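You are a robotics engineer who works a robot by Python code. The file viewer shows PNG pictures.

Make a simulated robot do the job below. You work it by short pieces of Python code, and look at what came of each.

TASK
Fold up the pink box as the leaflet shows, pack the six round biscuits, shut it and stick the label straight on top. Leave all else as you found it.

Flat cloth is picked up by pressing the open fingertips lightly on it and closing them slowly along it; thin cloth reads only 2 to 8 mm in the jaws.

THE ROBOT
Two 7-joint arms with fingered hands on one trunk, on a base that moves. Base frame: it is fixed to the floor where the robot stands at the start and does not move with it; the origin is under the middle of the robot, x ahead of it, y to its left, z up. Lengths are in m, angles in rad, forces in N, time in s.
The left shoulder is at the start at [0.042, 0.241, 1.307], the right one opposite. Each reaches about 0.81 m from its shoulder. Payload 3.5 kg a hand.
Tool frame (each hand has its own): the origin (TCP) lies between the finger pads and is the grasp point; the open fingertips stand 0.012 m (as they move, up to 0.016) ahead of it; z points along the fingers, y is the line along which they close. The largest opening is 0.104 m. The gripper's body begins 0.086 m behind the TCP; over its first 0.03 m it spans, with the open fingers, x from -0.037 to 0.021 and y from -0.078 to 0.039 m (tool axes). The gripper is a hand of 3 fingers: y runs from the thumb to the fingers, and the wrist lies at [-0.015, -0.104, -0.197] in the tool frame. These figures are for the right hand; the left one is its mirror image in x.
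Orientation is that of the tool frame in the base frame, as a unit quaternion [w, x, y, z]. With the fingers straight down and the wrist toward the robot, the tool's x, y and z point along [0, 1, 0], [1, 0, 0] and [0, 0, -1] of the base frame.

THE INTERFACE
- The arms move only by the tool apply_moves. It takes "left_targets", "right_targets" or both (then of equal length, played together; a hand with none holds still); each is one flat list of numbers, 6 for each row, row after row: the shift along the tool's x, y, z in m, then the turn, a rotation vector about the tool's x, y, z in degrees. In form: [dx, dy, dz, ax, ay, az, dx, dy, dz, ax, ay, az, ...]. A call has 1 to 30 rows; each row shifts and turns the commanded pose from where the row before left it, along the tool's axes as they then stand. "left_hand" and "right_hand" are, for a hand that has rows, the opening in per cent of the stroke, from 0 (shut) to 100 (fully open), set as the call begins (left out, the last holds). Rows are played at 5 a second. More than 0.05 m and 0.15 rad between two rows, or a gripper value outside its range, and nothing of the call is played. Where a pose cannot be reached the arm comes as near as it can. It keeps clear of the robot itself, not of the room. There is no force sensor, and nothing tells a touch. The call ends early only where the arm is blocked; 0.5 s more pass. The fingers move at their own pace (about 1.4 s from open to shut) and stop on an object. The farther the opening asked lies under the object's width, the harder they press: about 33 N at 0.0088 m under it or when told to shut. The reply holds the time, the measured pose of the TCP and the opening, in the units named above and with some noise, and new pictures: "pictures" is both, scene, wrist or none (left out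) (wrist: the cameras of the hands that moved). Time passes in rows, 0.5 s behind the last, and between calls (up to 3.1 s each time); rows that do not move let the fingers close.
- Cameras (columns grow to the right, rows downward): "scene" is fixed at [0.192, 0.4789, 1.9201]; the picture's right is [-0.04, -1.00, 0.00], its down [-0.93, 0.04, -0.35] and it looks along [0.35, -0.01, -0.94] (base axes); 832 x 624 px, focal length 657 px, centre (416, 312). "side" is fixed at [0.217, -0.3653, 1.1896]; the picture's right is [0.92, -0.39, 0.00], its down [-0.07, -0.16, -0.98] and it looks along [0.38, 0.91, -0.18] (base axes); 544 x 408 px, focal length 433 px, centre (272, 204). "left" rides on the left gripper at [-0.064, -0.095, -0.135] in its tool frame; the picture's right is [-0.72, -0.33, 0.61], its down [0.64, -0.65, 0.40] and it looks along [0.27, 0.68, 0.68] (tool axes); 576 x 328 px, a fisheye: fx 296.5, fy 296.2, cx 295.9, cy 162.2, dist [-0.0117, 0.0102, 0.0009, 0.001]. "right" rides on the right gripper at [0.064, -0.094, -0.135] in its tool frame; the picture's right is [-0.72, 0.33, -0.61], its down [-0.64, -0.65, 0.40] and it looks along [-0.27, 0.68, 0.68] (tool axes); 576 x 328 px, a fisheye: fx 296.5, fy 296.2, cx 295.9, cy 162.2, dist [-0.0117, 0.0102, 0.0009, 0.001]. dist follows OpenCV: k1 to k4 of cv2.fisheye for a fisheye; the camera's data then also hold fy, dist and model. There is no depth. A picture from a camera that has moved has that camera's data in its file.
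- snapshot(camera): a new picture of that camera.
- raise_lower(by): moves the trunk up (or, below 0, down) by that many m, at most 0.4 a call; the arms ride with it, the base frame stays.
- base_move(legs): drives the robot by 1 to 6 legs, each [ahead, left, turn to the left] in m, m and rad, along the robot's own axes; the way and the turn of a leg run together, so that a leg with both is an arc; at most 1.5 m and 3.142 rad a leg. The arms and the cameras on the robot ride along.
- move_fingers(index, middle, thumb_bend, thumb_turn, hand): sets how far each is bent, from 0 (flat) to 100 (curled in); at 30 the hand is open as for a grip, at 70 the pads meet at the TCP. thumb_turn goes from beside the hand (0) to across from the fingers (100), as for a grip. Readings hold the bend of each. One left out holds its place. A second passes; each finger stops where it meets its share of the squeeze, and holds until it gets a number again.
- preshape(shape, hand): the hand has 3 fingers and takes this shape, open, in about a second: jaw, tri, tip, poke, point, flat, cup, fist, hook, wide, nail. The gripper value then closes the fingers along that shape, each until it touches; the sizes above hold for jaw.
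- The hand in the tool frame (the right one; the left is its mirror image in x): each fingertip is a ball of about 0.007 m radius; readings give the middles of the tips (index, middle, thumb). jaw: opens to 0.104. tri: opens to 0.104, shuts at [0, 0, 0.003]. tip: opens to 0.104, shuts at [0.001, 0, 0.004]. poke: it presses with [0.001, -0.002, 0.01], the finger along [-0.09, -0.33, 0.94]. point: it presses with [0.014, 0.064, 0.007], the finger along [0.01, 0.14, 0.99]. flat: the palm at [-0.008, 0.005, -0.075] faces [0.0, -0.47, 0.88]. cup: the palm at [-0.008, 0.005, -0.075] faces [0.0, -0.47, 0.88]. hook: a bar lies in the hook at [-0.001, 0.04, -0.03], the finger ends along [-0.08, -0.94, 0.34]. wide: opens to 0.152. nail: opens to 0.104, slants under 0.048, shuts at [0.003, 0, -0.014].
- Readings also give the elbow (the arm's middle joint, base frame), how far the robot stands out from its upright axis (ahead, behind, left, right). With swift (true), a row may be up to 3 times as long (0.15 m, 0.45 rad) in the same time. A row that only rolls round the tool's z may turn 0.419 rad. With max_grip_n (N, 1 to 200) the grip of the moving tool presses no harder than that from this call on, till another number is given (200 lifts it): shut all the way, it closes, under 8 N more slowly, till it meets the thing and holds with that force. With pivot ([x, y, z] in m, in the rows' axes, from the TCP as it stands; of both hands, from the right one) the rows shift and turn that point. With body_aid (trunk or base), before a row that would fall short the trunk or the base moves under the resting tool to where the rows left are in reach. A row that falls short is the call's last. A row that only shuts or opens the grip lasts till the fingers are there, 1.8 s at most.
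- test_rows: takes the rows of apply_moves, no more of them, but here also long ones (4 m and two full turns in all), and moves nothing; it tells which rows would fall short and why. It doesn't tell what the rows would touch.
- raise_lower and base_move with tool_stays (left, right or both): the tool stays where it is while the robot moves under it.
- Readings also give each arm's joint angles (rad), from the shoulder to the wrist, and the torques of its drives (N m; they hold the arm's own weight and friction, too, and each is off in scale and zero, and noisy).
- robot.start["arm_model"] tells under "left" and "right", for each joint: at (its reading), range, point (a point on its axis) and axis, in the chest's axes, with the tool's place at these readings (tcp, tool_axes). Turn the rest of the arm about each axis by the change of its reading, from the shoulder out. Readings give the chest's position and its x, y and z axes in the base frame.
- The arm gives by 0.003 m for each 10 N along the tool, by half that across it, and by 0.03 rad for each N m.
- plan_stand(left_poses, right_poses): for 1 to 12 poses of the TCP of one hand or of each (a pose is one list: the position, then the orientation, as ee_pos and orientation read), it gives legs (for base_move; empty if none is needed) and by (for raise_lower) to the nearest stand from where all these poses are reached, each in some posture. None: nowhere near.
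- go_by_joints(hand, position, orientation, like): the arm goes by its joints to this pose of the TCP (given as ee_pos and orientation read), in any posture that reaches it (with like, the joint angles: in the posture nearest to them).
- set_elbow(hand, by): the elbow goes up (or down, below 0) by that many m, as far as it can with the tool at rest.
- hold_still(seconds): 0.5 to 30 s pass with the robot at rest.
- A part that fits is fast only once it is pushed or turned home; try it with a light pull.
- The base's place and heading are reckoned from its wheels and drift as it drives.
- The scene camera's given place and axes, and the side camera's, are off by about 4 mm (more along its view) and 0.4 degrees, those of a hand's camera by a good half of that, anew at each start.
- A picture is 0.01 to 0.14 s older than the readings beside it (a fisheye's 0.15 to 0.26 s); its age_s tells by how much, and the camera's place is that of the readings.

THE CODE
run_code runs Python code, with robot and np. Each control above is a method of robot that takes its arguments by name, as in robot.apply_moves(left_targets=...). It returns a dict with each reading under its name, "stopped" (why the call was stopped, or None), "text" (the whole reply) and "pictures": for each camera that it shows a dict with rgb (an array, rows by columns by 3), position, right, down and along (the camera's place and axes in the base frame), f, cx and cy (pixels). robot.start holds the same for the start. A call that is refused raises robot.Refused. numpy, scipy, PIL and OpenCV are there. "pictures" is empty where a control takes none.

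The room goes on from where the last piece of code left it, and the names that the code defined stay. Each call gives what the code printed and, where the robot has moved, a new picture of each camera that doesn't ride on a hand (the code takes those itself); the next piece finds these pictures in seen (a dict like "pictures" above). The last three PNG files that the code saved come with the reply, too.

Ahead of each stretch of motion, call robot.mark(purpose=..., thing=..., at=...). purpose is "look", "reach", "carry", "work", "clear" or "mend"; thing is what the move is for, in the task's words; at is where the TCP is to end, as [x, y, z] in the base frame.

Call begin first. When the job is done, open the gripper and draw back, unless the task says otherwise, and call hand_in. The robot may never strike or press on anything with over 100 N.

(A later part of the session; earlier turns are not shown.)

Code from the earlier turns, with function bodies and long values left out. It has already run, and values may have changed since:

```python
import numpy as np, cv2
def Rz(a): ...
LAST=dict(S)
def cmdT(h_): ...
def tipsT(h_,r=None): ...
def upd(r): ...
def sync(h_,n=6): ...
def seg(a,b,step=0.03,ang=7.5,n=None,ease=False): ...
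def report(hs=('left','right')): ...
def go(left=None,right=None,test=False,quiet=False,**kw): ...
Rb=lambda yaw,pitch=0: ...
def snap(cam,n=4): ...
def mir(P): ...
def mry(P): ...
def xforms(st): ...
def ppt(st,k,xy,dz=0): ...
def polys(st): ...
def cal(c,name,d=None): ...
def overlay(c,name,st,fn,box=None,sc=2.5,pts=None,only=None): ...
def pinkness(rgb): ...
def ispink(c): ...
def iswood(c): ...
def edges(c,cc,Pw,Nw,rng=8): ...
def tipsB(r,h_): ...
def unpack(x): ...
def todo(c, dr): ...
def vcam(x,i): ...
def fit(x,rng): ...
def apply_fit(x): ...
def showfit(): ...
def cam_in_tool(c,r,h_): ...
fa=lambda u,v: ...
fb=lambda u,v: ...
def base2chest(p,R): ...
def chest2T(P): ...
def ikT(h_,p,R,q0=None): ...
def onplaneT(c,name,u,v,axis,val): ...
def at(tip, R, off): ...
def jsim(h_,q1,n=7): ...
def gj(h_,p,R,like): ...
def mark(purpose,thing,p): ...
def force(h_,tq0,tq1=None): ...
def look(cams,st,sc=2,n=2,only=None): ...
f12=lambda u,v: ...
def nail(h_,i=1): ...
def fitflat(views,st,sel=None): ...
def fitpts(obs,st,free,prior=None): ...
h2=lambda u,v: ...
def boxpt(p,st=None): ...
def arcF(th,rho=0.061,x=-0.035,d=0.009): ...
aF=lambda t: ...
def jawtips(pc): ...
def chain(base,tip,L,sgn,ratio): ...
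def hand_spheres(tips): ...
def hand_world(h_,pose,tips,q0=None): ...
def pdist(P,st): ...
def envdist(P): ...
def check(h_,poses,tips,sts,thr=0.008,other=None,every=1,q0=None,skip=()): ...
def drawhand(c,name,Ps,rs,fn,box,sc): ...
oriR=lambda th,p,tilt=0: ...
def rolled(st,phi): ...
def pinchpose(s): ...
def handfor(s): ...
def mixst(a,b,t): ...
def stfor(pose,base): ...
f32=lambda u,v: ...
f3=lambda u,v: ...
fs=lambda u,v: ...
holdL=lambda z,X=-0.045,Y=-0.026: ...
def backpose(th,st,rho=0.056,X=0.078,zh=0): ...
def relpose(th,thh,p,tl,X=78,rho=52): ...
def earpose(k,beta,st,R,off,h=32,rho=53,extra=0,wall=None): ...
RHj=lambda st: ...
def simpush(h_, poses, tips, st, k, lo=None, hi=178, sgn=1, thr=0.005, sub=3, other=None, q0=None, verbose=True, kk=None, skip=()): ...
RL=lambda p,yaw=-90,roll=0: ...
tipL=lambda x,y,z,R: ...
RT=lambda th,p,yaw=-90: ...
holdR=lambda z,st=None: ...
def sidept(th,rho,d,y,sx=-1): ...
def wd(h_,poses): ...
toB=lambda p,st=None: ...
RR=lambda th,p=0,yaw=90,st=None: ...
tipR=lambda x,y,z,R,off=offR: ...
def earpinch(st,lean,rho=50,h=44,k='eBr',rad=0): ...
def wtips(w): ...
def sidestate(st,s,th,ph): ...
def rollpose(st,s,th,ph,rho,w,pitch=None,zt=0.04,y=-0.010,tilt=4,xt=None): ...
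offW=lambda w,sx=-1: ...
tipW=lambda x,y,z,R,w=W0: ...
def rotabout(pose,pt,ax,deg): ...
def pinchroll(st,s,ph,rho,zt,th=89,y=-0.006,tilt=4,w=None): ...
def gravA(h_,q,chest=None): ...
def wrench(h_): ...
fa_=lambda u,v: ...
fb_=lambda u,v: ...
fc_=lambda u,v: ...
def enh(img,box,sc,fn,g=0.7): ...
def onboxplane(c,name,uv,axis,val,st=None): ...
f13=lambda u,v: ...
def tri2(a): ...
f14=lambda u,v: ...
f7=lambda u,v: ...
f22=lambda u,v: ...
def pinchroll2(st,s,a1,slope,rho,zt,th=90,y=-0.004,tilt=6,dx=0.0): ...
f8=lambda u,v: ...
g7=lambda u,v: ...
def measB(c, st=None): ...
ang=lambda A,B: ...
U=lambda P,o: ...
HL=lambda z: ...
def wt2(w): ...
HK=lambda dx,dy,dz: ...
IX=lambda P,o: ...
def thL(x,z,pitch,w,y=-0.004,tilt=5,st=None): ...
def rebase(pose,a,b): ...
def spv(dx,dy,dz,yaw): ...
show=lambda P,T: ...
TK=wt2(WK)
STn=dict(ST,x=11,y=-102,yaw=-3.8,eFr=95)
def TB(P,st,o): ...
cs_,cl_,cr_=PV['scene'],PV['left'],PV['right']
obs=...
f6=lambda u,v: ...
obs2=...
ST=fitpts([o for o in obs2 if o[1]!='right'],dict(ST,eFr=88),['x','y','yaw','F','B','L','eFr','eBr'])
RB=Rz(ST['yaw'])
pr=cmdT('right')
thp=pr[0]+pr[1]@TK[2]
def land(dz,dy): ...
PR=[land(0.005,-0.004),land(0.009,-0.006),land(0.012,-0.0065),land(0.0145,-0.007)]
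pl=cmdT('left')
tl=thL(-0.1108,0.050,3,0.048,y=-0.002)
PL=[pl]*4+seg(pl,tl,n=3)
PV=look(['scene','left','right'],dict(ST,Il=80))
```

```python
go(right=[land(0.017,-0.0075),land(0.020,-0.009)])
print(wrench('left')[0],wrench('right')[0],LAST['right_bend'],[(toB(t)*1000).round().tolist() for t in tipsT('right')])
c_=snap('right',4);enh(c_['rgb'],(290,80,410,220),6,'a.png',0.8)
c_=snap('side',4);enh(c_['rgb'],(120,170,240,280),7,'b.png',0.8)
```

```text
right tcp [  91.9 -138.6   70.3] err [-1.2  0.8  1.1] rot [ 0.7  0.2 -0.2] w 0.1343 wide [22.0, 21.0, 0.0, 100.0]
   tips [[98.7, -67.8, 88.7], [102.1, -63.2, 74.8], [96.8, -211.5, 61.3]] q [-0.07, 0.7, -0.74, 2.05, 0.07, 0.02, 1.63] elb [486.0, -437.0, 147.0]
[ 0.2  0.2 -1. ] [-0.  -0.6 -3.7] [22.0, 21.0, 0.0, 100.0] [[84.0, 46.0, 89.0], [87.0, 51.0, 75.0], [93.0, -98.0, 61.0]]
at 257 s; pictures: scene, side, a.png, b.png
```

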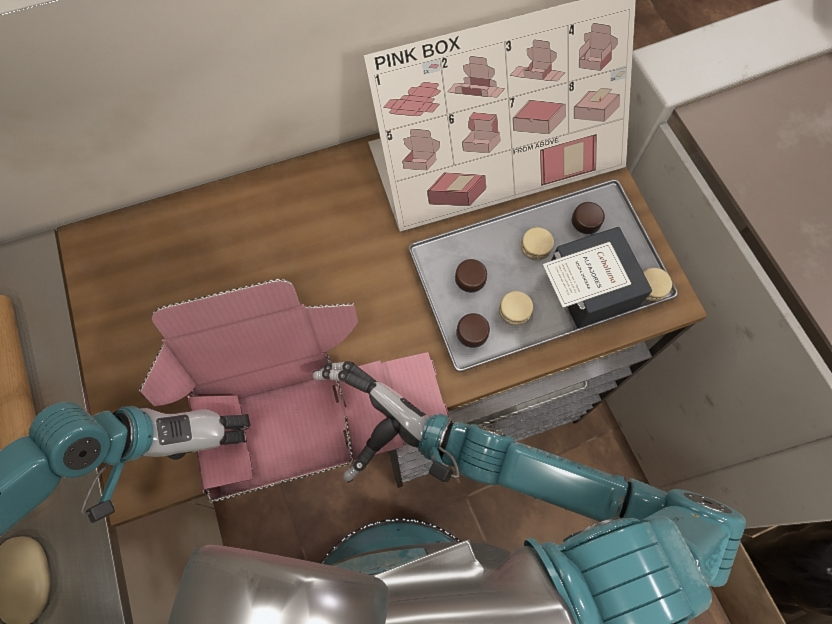

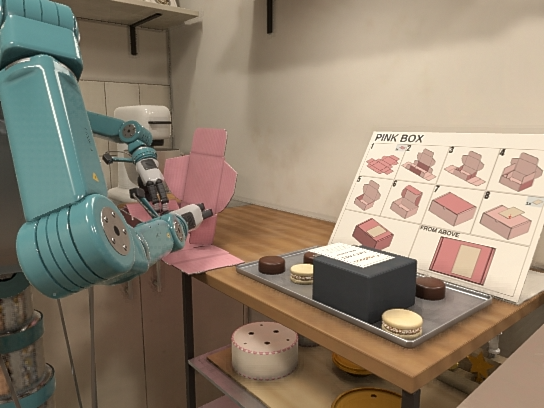

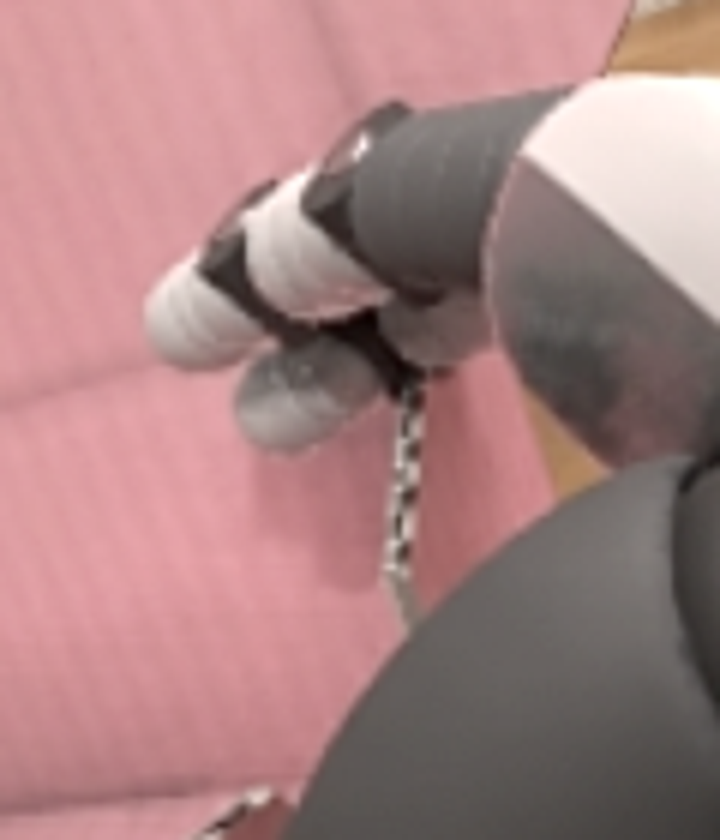

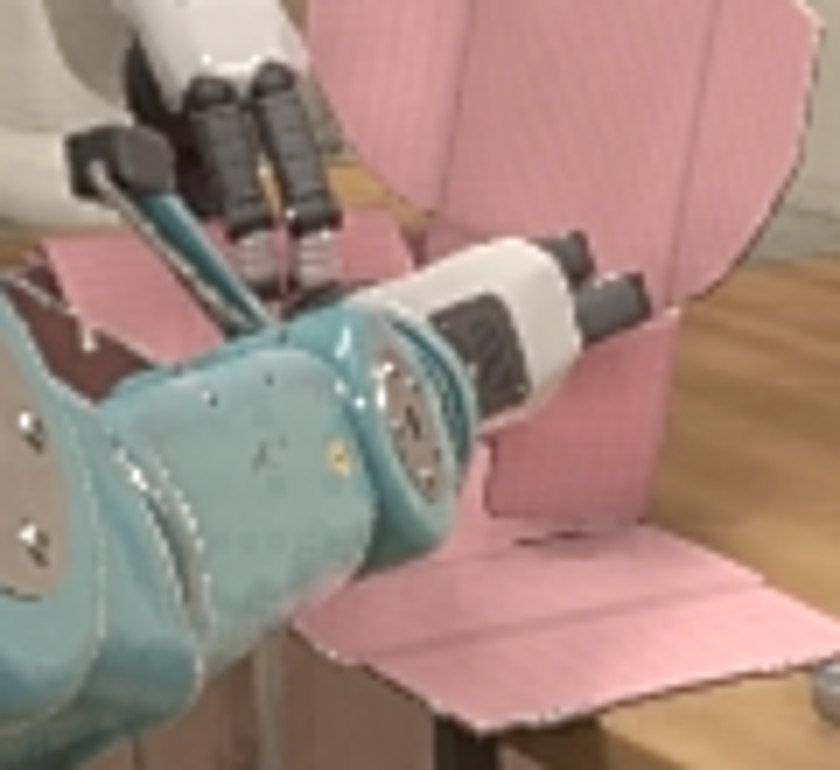

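```python
p0,R0=cmdT('right')
PR=[(p0+RB@np.array(d),R0) for d in ([0,-0.0005,-0.003],[0,-0.003,-0.006],[0,-0.006,-0.008],[0,-0.009,-0.0095])]
go(right=PR)
print(wrench('left')[0],wrench('right')[0],LAST['right_bend'],[(toB(t)*1000).round().tolist() for t in tipsT('right')])
ST.update(x=14)
PV=look(['scene','left','right'],dict(ST,Il=78,B=87))
```

```text
right tcp [  91.  -146.7   63.6] err [-1.3  1.6  3.9] rot [ 1.8 -0.2 -0.2] w 0.1343 wide [22.0, 20.0, 0.0, 100.0]
   tips [[97.6, -76.2, 83.3], [100.3, -70.8, 69.7], [95.9, -221.2, 53.0]] q [-0.11, 0.69, -0.73, 2.04, 0.05, 0.04, 1.6] elb [481.0, -446.0, 150.0]
[-0.3 -0.1  0.3] [ -0.3  -0.6 -10.9] [22.0, 20.0, 0.0, 100.0] [[83.0, 37.0, 83.0], [85.0, 43.0, 70.0], [93.0, -107.0, 53.0]]
at 258 s; pictures: scene, side, a.png, b.png, c.png
```

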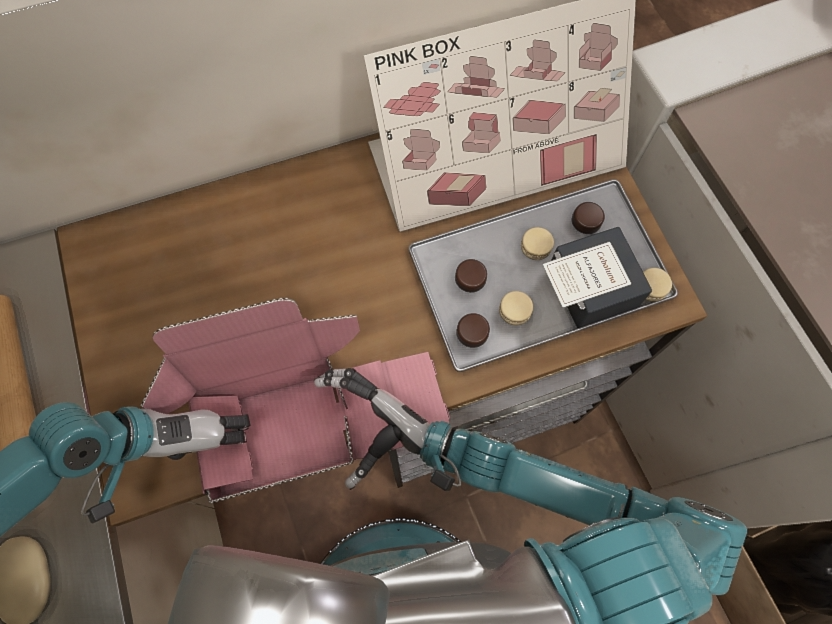

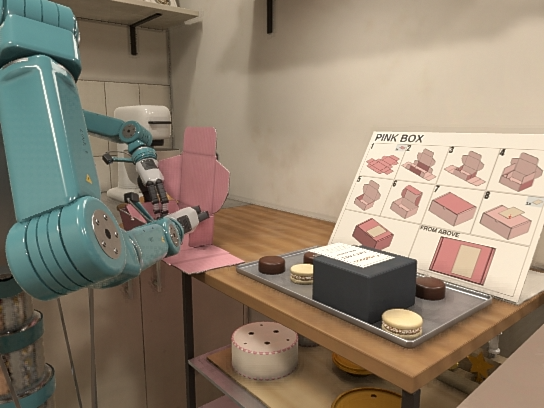

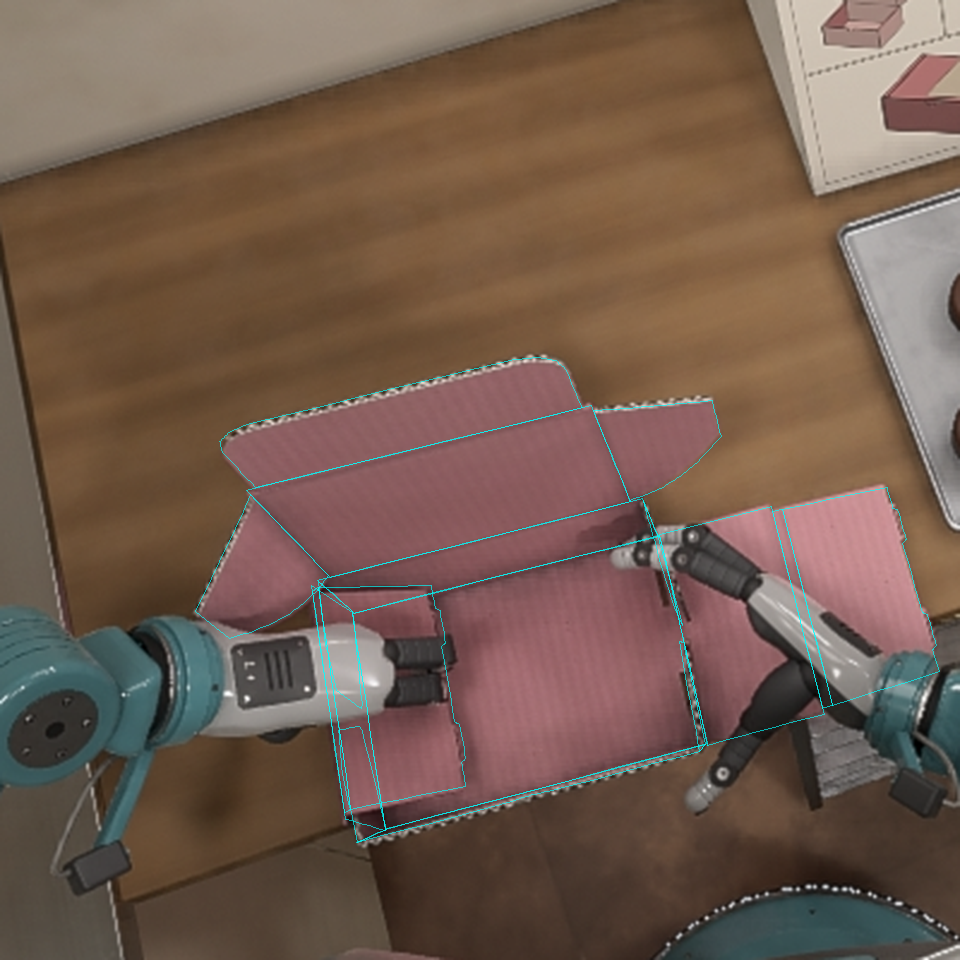

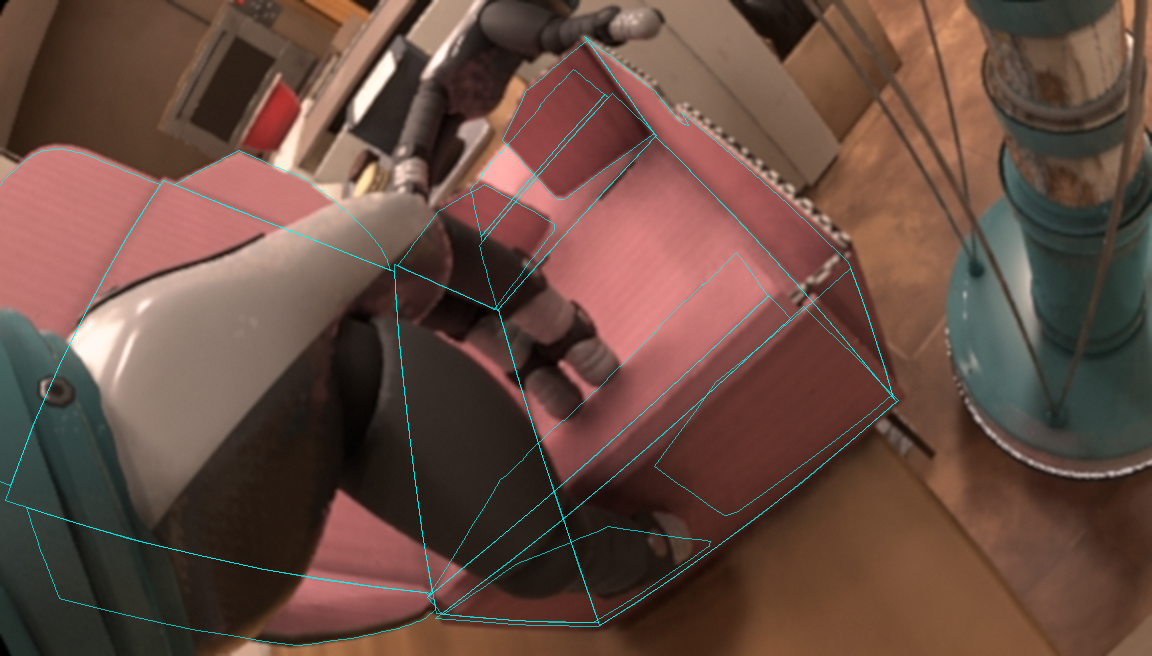

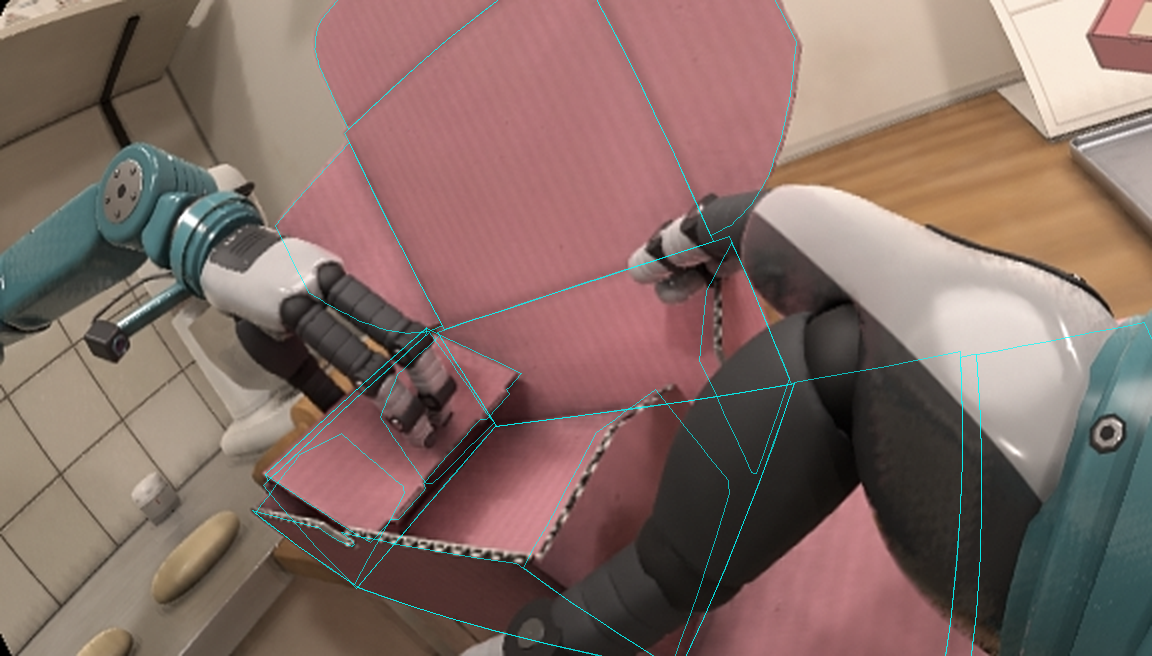

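```python
mark('mend','front wall of the pink box',cmdT('right')[0])
r=upd(robot.move_fingers(thumb_bend=38,hand='right'))
r=upd(robot.hold_still(seconds=0.5))
print(wrench('left')[0],wrench('right')[0],LAST['right_bend'],LAST['right_fingertips'],[(toB(t)*1000).round().tolist() for t in tipsT('right')])
PV=look(['scene','left','right'],dict(ST,Il=78,B=87,F=87))
```

```text
[ 1.2  0.2 -0.5] [  0.6   0.1 -11.9] [22.0, 21.0, 11.0, 100.0] [[0.0063, 0.0729, -0.0069], [-0.0097, 0.0748, -0.0062], [-0.0269, -0.0512, -0.0035]] [[80.0, 35.0, 85.0], [84.0, 40.0, 70.0], [92.0, -81.0, 32.0]]
at 260 s; pictures: scene, side, a.png, b.png, c.png
```

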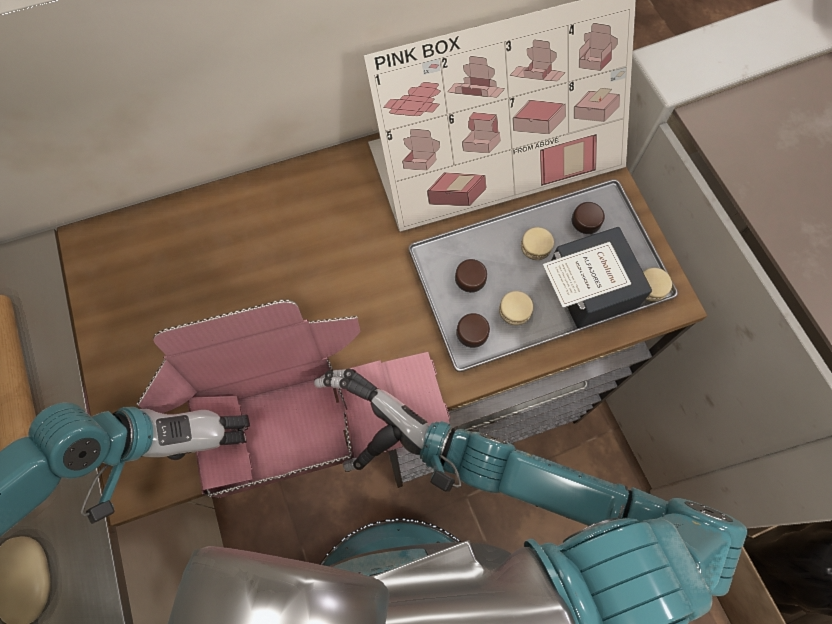

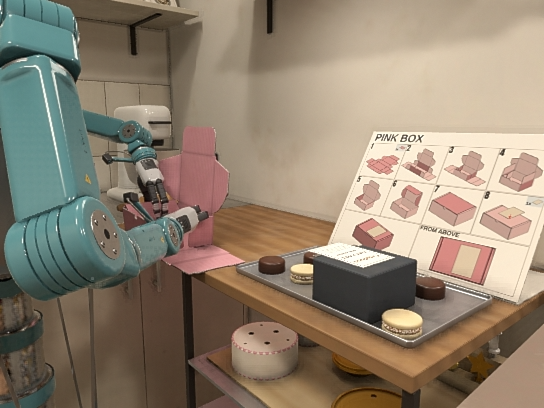

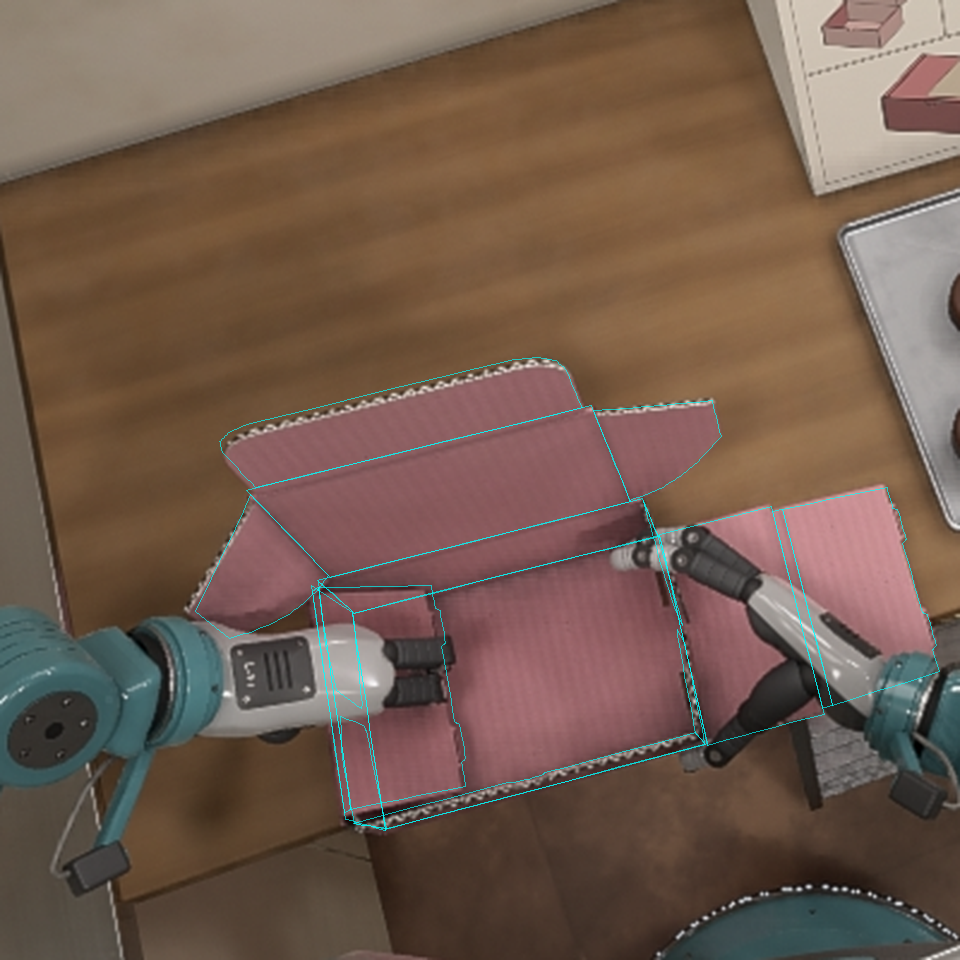

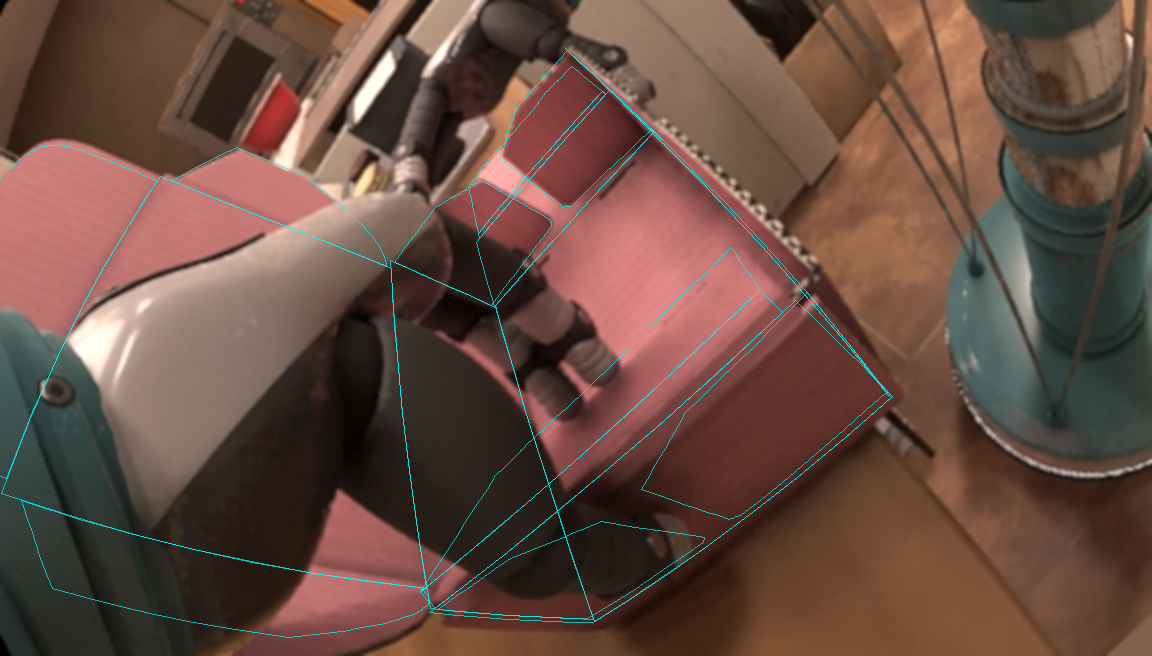

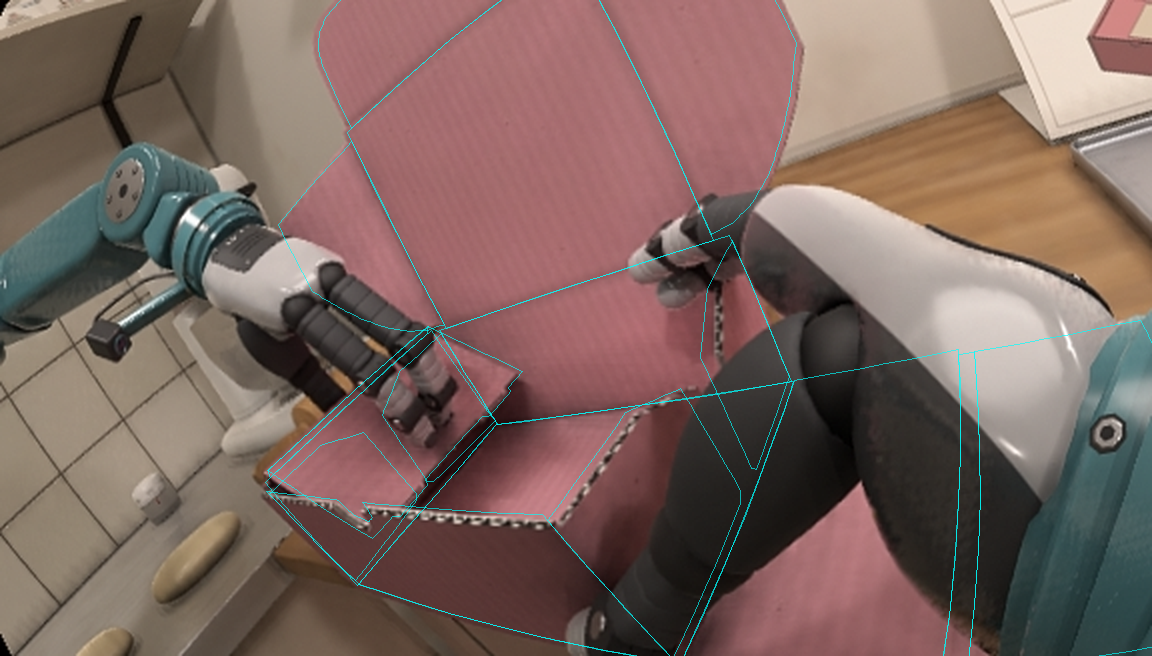

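```python
ST.update(B=87,F=87,x=13.6)
res=[]
for a1,sl,rho,zt in ((55,54,0.055,0.044),(64,63,0.057,0.037),(72,71,0.058,0.031),(82,81,0.060,0.024),(90,90,0.061,0.020)):
    pose,s_,w_,pt=pinchroll2(ST,'l',a1,sl,rho,zt,th=90,y=-0.001,tilt=5,dx=-0.0005)
    res.append((pose,s_,w_));print(sl,(toB(pose[0])*1000).round(1),round(w_,4),round(pt,1))
    check('left',[pose],wtips(w_),s_,thr=0.006)
p0,R0=cmdT('right')
mark('mend','left inner wall of the pink box',res[-1][0][0])
W5=0.030
PL=[thL(-0.1108,0.046,-7,W5,y=-0.001),thL(-0.1108,0.039,-11,W5,y=-0.001),thL(-0.1108,0.032,-11,W5,y=-0.001)]
print([[(toB(p+R@(t*[-1,1,1]))*1000).round().tolist() for t in wt2(W5)[1:]] for p,R in PL])
go(left=PL,right=[(p0+RB@np.array([0,0.0018,0]),R0)],left_hand=W5/0.152*100,max_grip_n=14)
print([(toB(t)*1000).round().tolist() for t in tipsT('left')]);print(LAST['right_bend'],wrench('left')[0],wrench('right')[0])
PV=look(['scene','left','right'],res[2][1])
```

```text
54 [-83.6  -2.7  46.9] 0.0383 -4.6
0  [1.0, 0.9, -1.3, 2.0, 1.4, -1.0, -0.7] eFl/thumb3 1, eBl/thumb3 4, fl/flange 4, Ol/thumb3 0, Il/index3 -1
63 [-86.   -2.7  39.1] 0.0332 -6.6
0  [1.0, 0.9, -1.4, 2.0, 1.4, -1.0, -0.6] eFl/thumb3 0, eBl/thumb3 4, fl/flange 2, Ol/thumb3 0, Il/index3 -1
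71 [-89.1  -2.7  32.9] 0.0271 -7.5
0  [1.0, 0.9, -1.4, 2.0, 1.3, -1.0, -0.6] eFl/thumb3 0, eBl/thumb3 3, fl/flange 0, Ol/thumb3 0, Rl/thumb1 5, Il/index3 -1
81 [-93.4  -2.6  25.6] 0.0183 -9.4
0  [1.0, 0.9, -1.4, 2.0, 1.3, -1.0, -0.6] eFl/thumb3 0, eBl/thumb3 3, fl/flange -0, Ol/thumb3 0, Rl/thumb1 4, Il/index3 -1
90 [-97.8  -2.6  21.1] 0.0092 -12.9
0  [1.0, 0.8, -1.4, 2.0, 1.3, -1.1, -0.6] base/index3 6, eFl/thumb3 0, eBl/thumb3 3, fl/flange 0, Ol/thumb3 0, Rl/thumb1 1, Il/middle3 -0
[[[-67.0, 11.0, 40.0], [-111.0, -1.0, 46.0]], [[-67.0, 11.0, 30.0], [-111.0, -1.0, 39.0]], [[-67.0, 11.0, 23.0], [-111.0, -1.0, 32.0]]]
Traceback (most recent call last):
  File "code177", line 12, in <module>
    go(left=PL,right=[(p0+RB@np.array([0,0.0018,0]),R0)],left_hand=W5/0.152*100,max_grip_n=14)
    ~~^^^^^^^^^^^^^^^^^^^^^^^^^^^^^^^^^^^^^^^^^^^^^^^^^^^^^^^^^^^^^^^^^^^^^^^^^^^^^^^^^^^^^^^^
Refused: row 1 steps farther than a row can; nothing moved
at 260 s; pictures: scene, side
```

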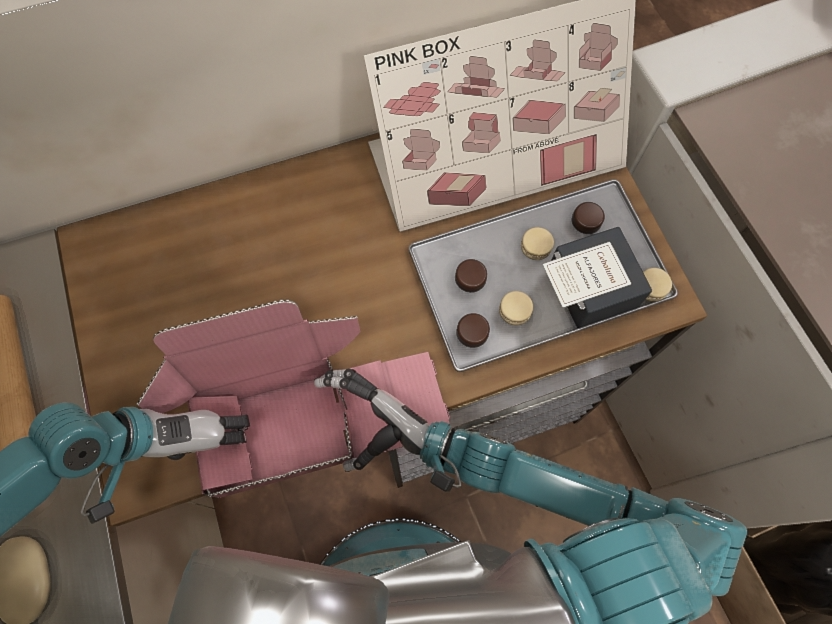

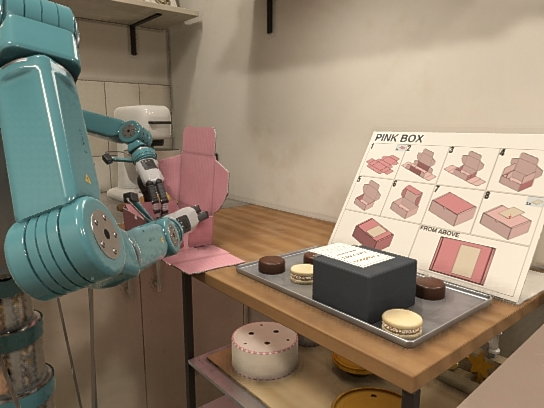

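```python
kw=dict(y=-0.004,tilt=9)
PL=[thL(-0.1108,0.047,-2.5,W5,y=-0.003,tilt=7),thL(-0.1108,0.042,-8,W5,**kw),thL(-0.1108,0.037,-10,W5,**kw),thL(-0.1108,0.032,-10,W5,**kw)]
check('left',PL[-1:],wtips(W5),res[2][1],thr=0.02)
go(left=PL,right=[(p0+RB@np.array([0,0.0018,0]),R0)],left_hand=W5/0.152*100,max_grip_n=14)
print([(toB(t)*1000).round().tolist() for t in tipsT('left')]);print(LAST['right_bend'],wrench('left')[0],wrench('right')[0])
PV=look(['scene','left','right'],res[2][1])
```

```text
0  [1.0, 0.9, -1.4, 2.1, 1.2, -1.0, -0.5] base/index3 14, eFl/thumb3 -0, eBl/thumb3 5, fl/flange 14, Ol/thumb3 0, Rl/thumb1 2, Il/index3 1, table/index3 17
left tcp [ -76.8 -102.    34.8] err [-2.7  1.3  2.5] rot [0.2 0.2 0.4] w 0.0252 wide [65.0, 64.0, 60.0, 100.0]
   tips [[-61.6, -108.1, 28.0], [-60.9, -90.9, 31.4], [-95.4, -101.1, 35.9]] q [1.3, 0.89, -1.7, 2.08, 1.25, -0.86, -0.47] elb [-391.0, -227.0, 319.0]
right tcp [  90.7 -148.2   64.7] err [-1.8 -1.6  5. ] rot [ 1.7 -0.3 -0.1] w 0.1118 fingers [22.0, 21.0, 16.0, 100.0]
   tips [[97.2, -77.7, 84.3], [100.0, -72.6, 68.8], [98.7, -192.6, 33.4]] q [-0.11, 0.69, -0.73, 2.04, 0.05, 0.04, 1.6] elb [480.0, -446.0, 147.0]
[[-75.0, -8.0, 28.0], [-76.0, 9.0, 31.0], [-109.0, -4.0, 36.0]]
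[22.0, 21.0, 16.0, 100.0] [ 4.3  0.5 -6.5] [ -1.6   2.3 -10.4]
at 262 s; pictures: scene, side, a.png, b.png, c.png
```

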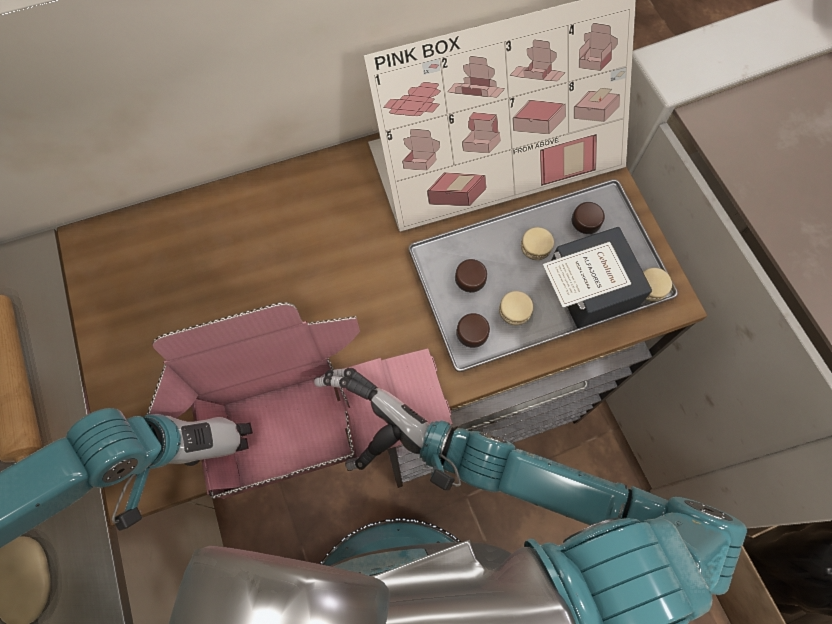

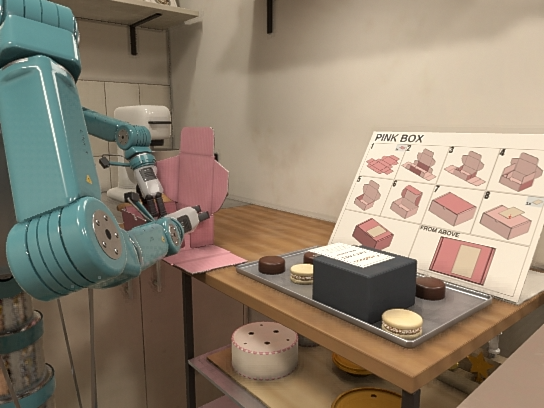

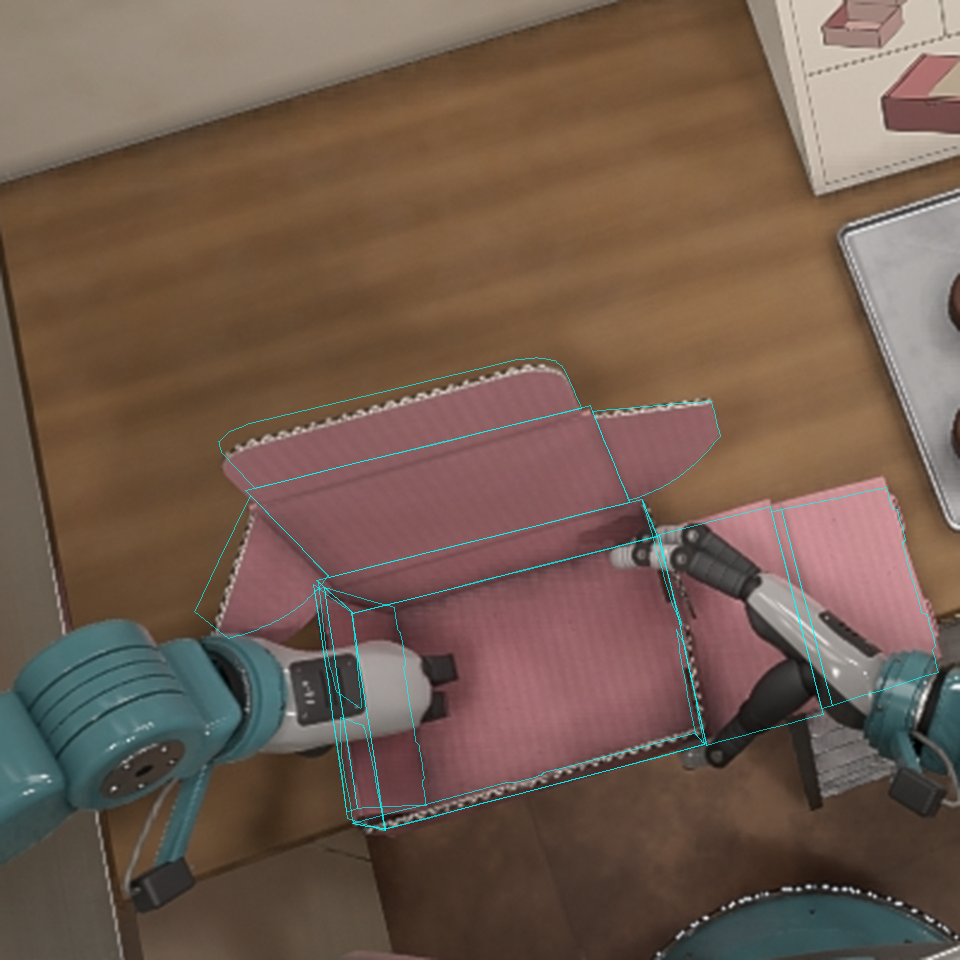

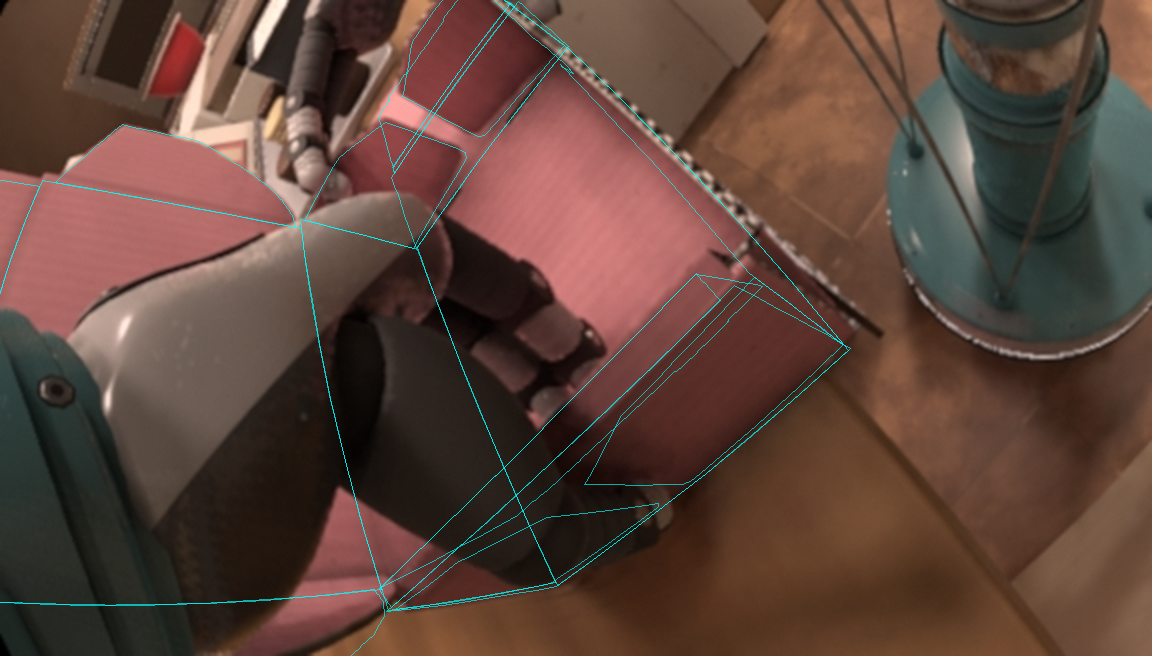

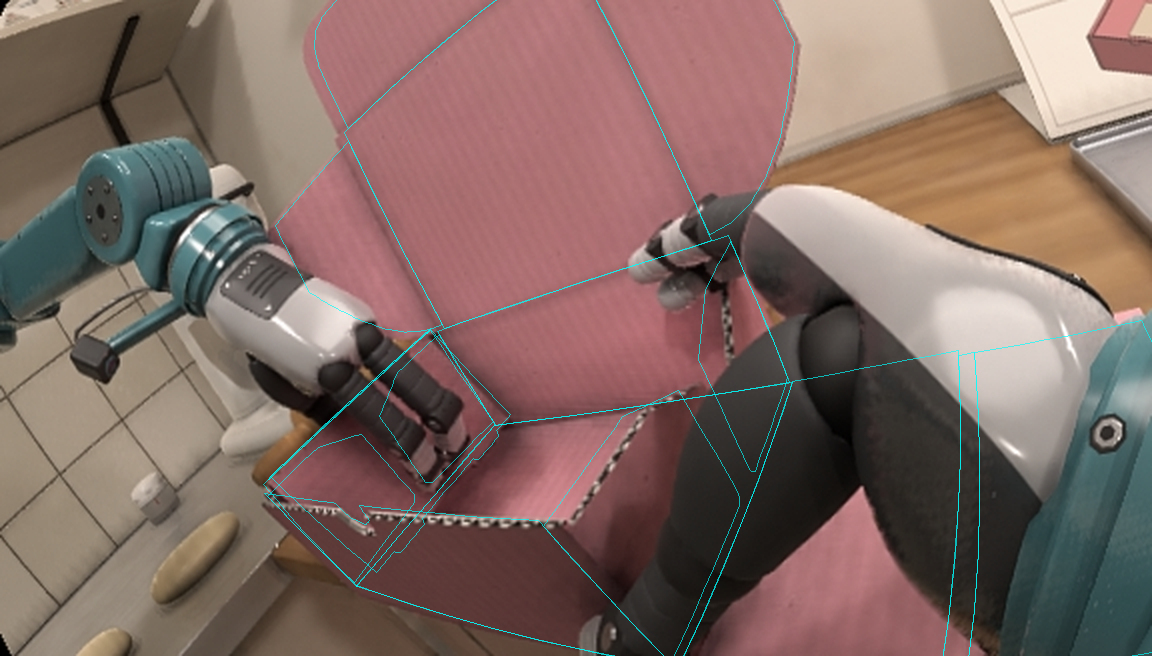

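```python
ST.update(x=16,y=-106.8,yaw=-3.8,F=85.5,B=88,fl=62);RB=Rz(ST['yaw'])
W6=0.008
PL=[thL(-0.1095,0.027,-10,W6,**kw),thL(-0.1105,0.022,-11,W6,**kw),thL(-0.1108,0.019,-12,W6,**kw)]
print([[(toB(p+R@(t*[-1,1,1]))*1000).round().tolist() for t in wt2(W6)] for p,R in PL])
go(left=PL+[PL[-1]]*2,left_hand=0,max_grip_n=200)
print([(toB(t)*1000).round().tolist() for t in tipsT('left')]);print(LAST['right_bend'],wrench('left')[0],wrench('right')[0])
SC=dict(ST,Ol=90,Rl=90,Il=90)
PV=look(['scene','left','right'],SC,n=6)
```

```text
[[[-87.0, -9.0, 21.0], [-87.0, 8.0, 24.0], [-110.0, -4.0, 27.0]], [[-88.0, -9.0, 16.0], [-88.0, 8.0, 18.0], [-111.0, -4.0, 22.0]], [[-89.0, -9.0, 12.0], [-89.0, 8.0, 15.0], [-111.0, -4.0, 19.0]]]
left tcp [ -81.7 -103.5   26.6] err [0.7 0.9 6.7] rot [ 0.7 -0.4  0.1] w 0.0145 wide [71.0, 70.0, 64.0, 100.0]
   tips [[-73.8, -110.7, 22.9], [-71.8, -93.8, 25.5], [-91.2, -104.6, 28.4]] q [1.28, 0.89, -1.7, 2.08, 1.2, -0.86, -0.44] elb [-393.0, -228.0, 316.0]
[[-89.0, -10.0, 23.0], [-88.0, 7.0, 25.0], [-107.0, -5.0, 28.0]]
[22.0, 21.0, 10.0, 100.0] [  2.6   1.1 -16.4] [ 0.3  0.7 -8.3]
at 263 s; pictures: scene, side, a.png, b.png, c.png
```

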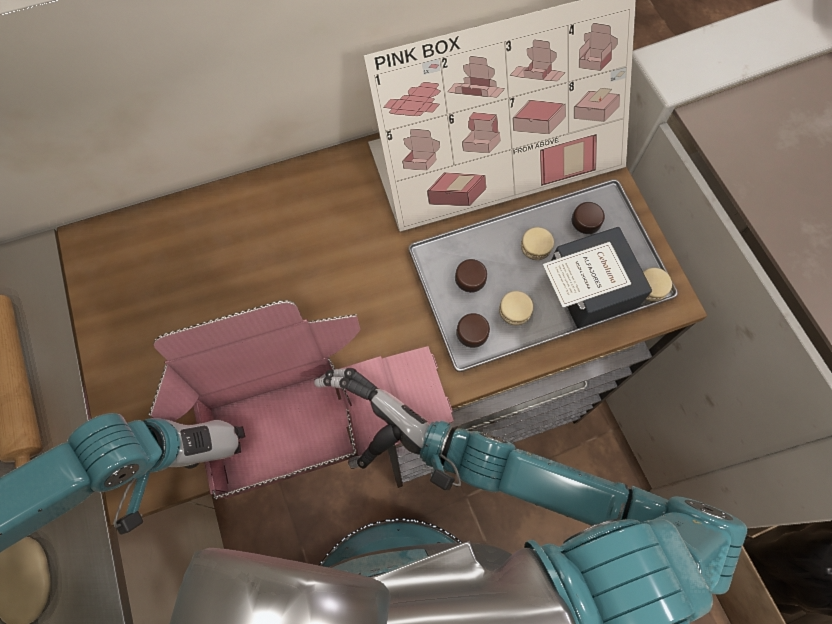

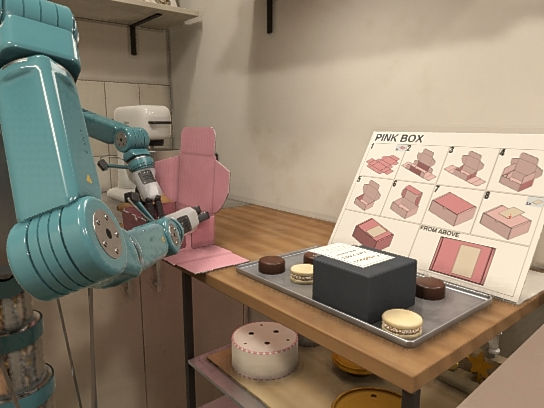

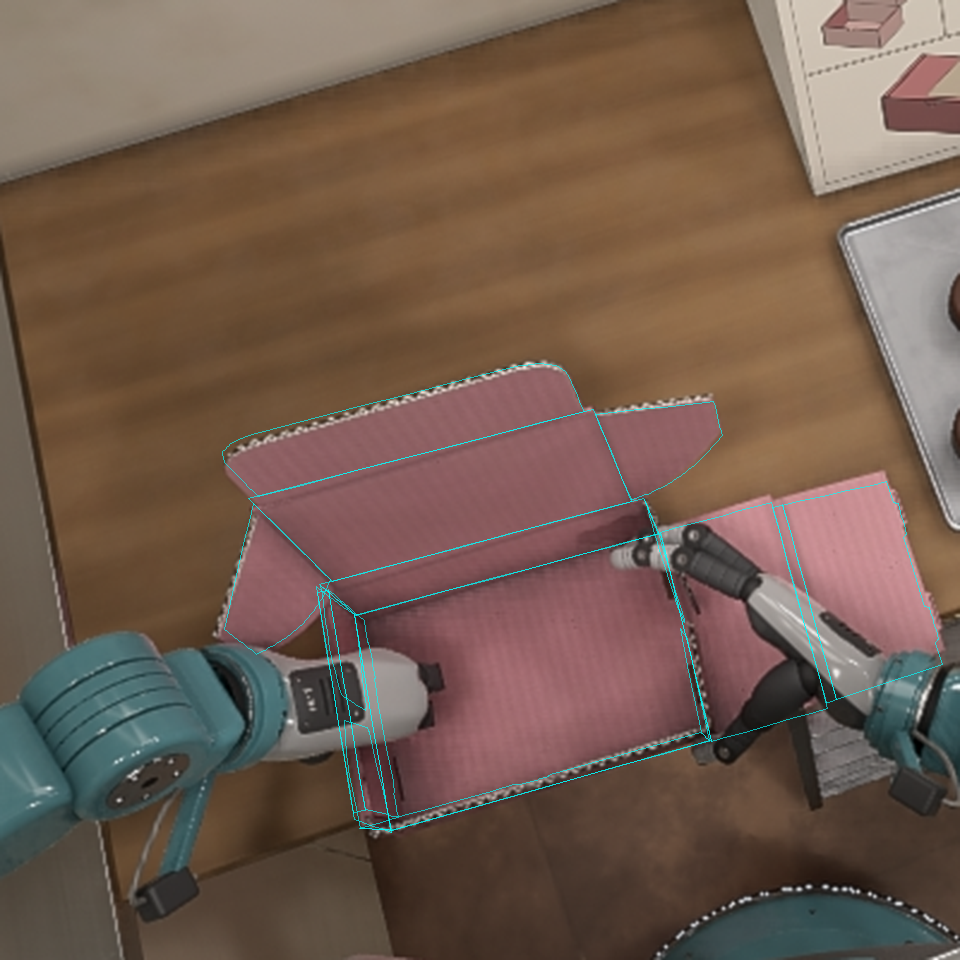

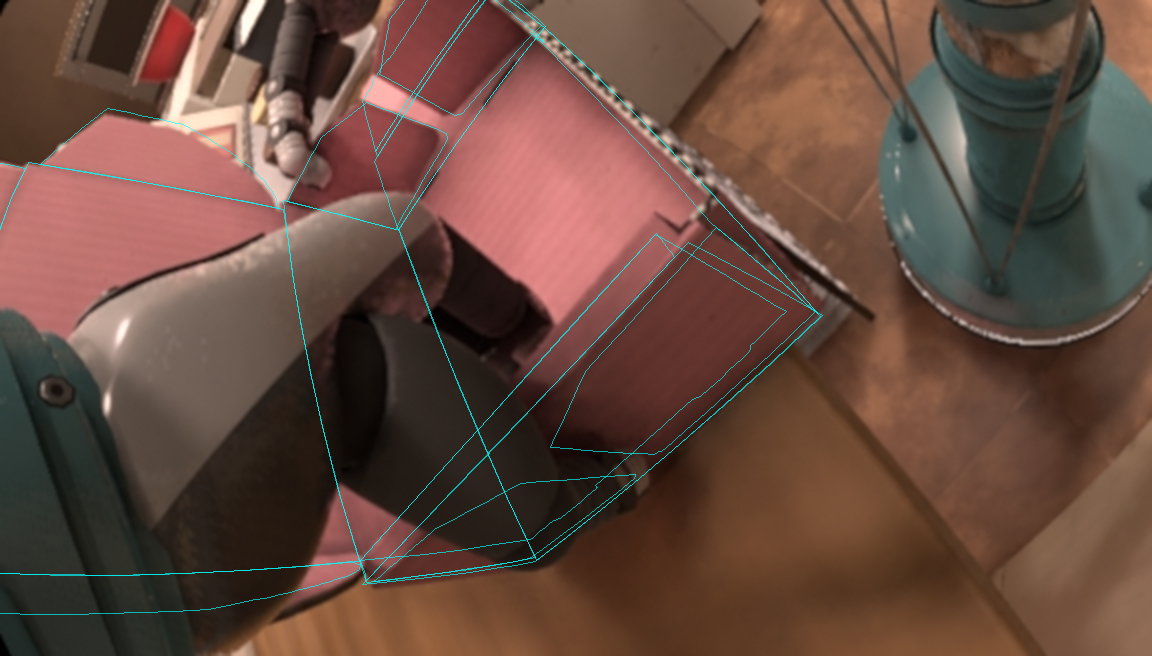

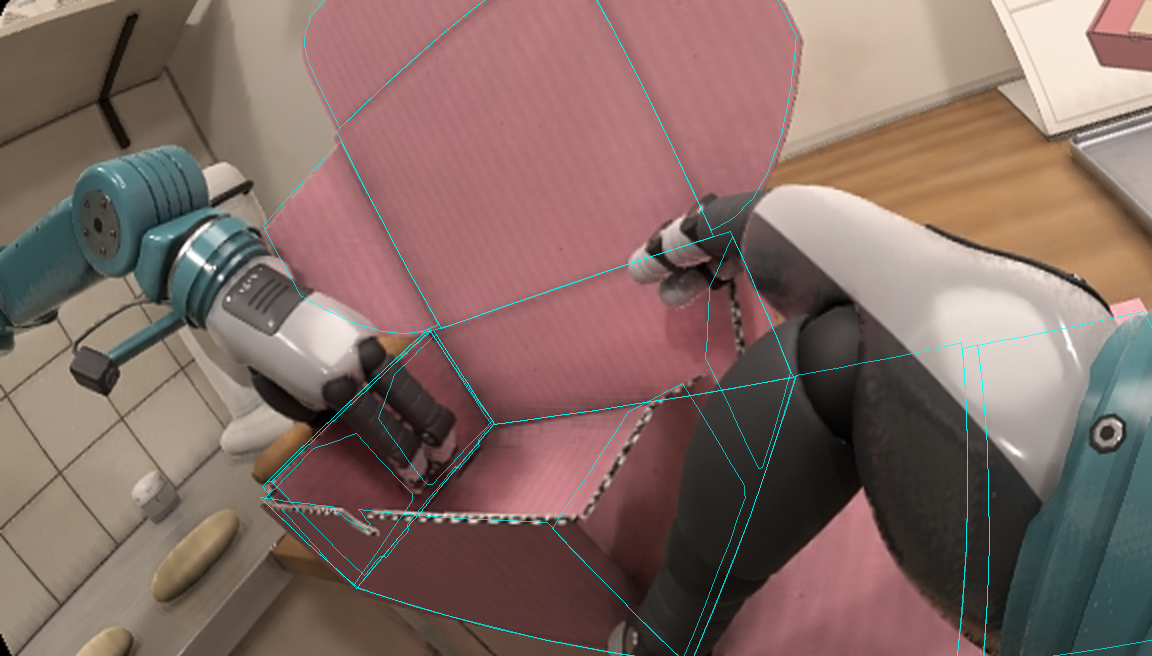

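```python
cl8=snap('left',10);cr8=snap('right',12);cs8=snap('scene',12)
enh(cl8['rgb'],(270,70,400,200),7,'a.png',0.7)
enh(cr8['rgb'],(185,190,265,265),11,'b.png',0.55)
enh(cs8['rgb'],(195,440,245,505),14,'c.png',0.6)
```

```text
at 263 s; pictures: a.png, b.png, c.png
```

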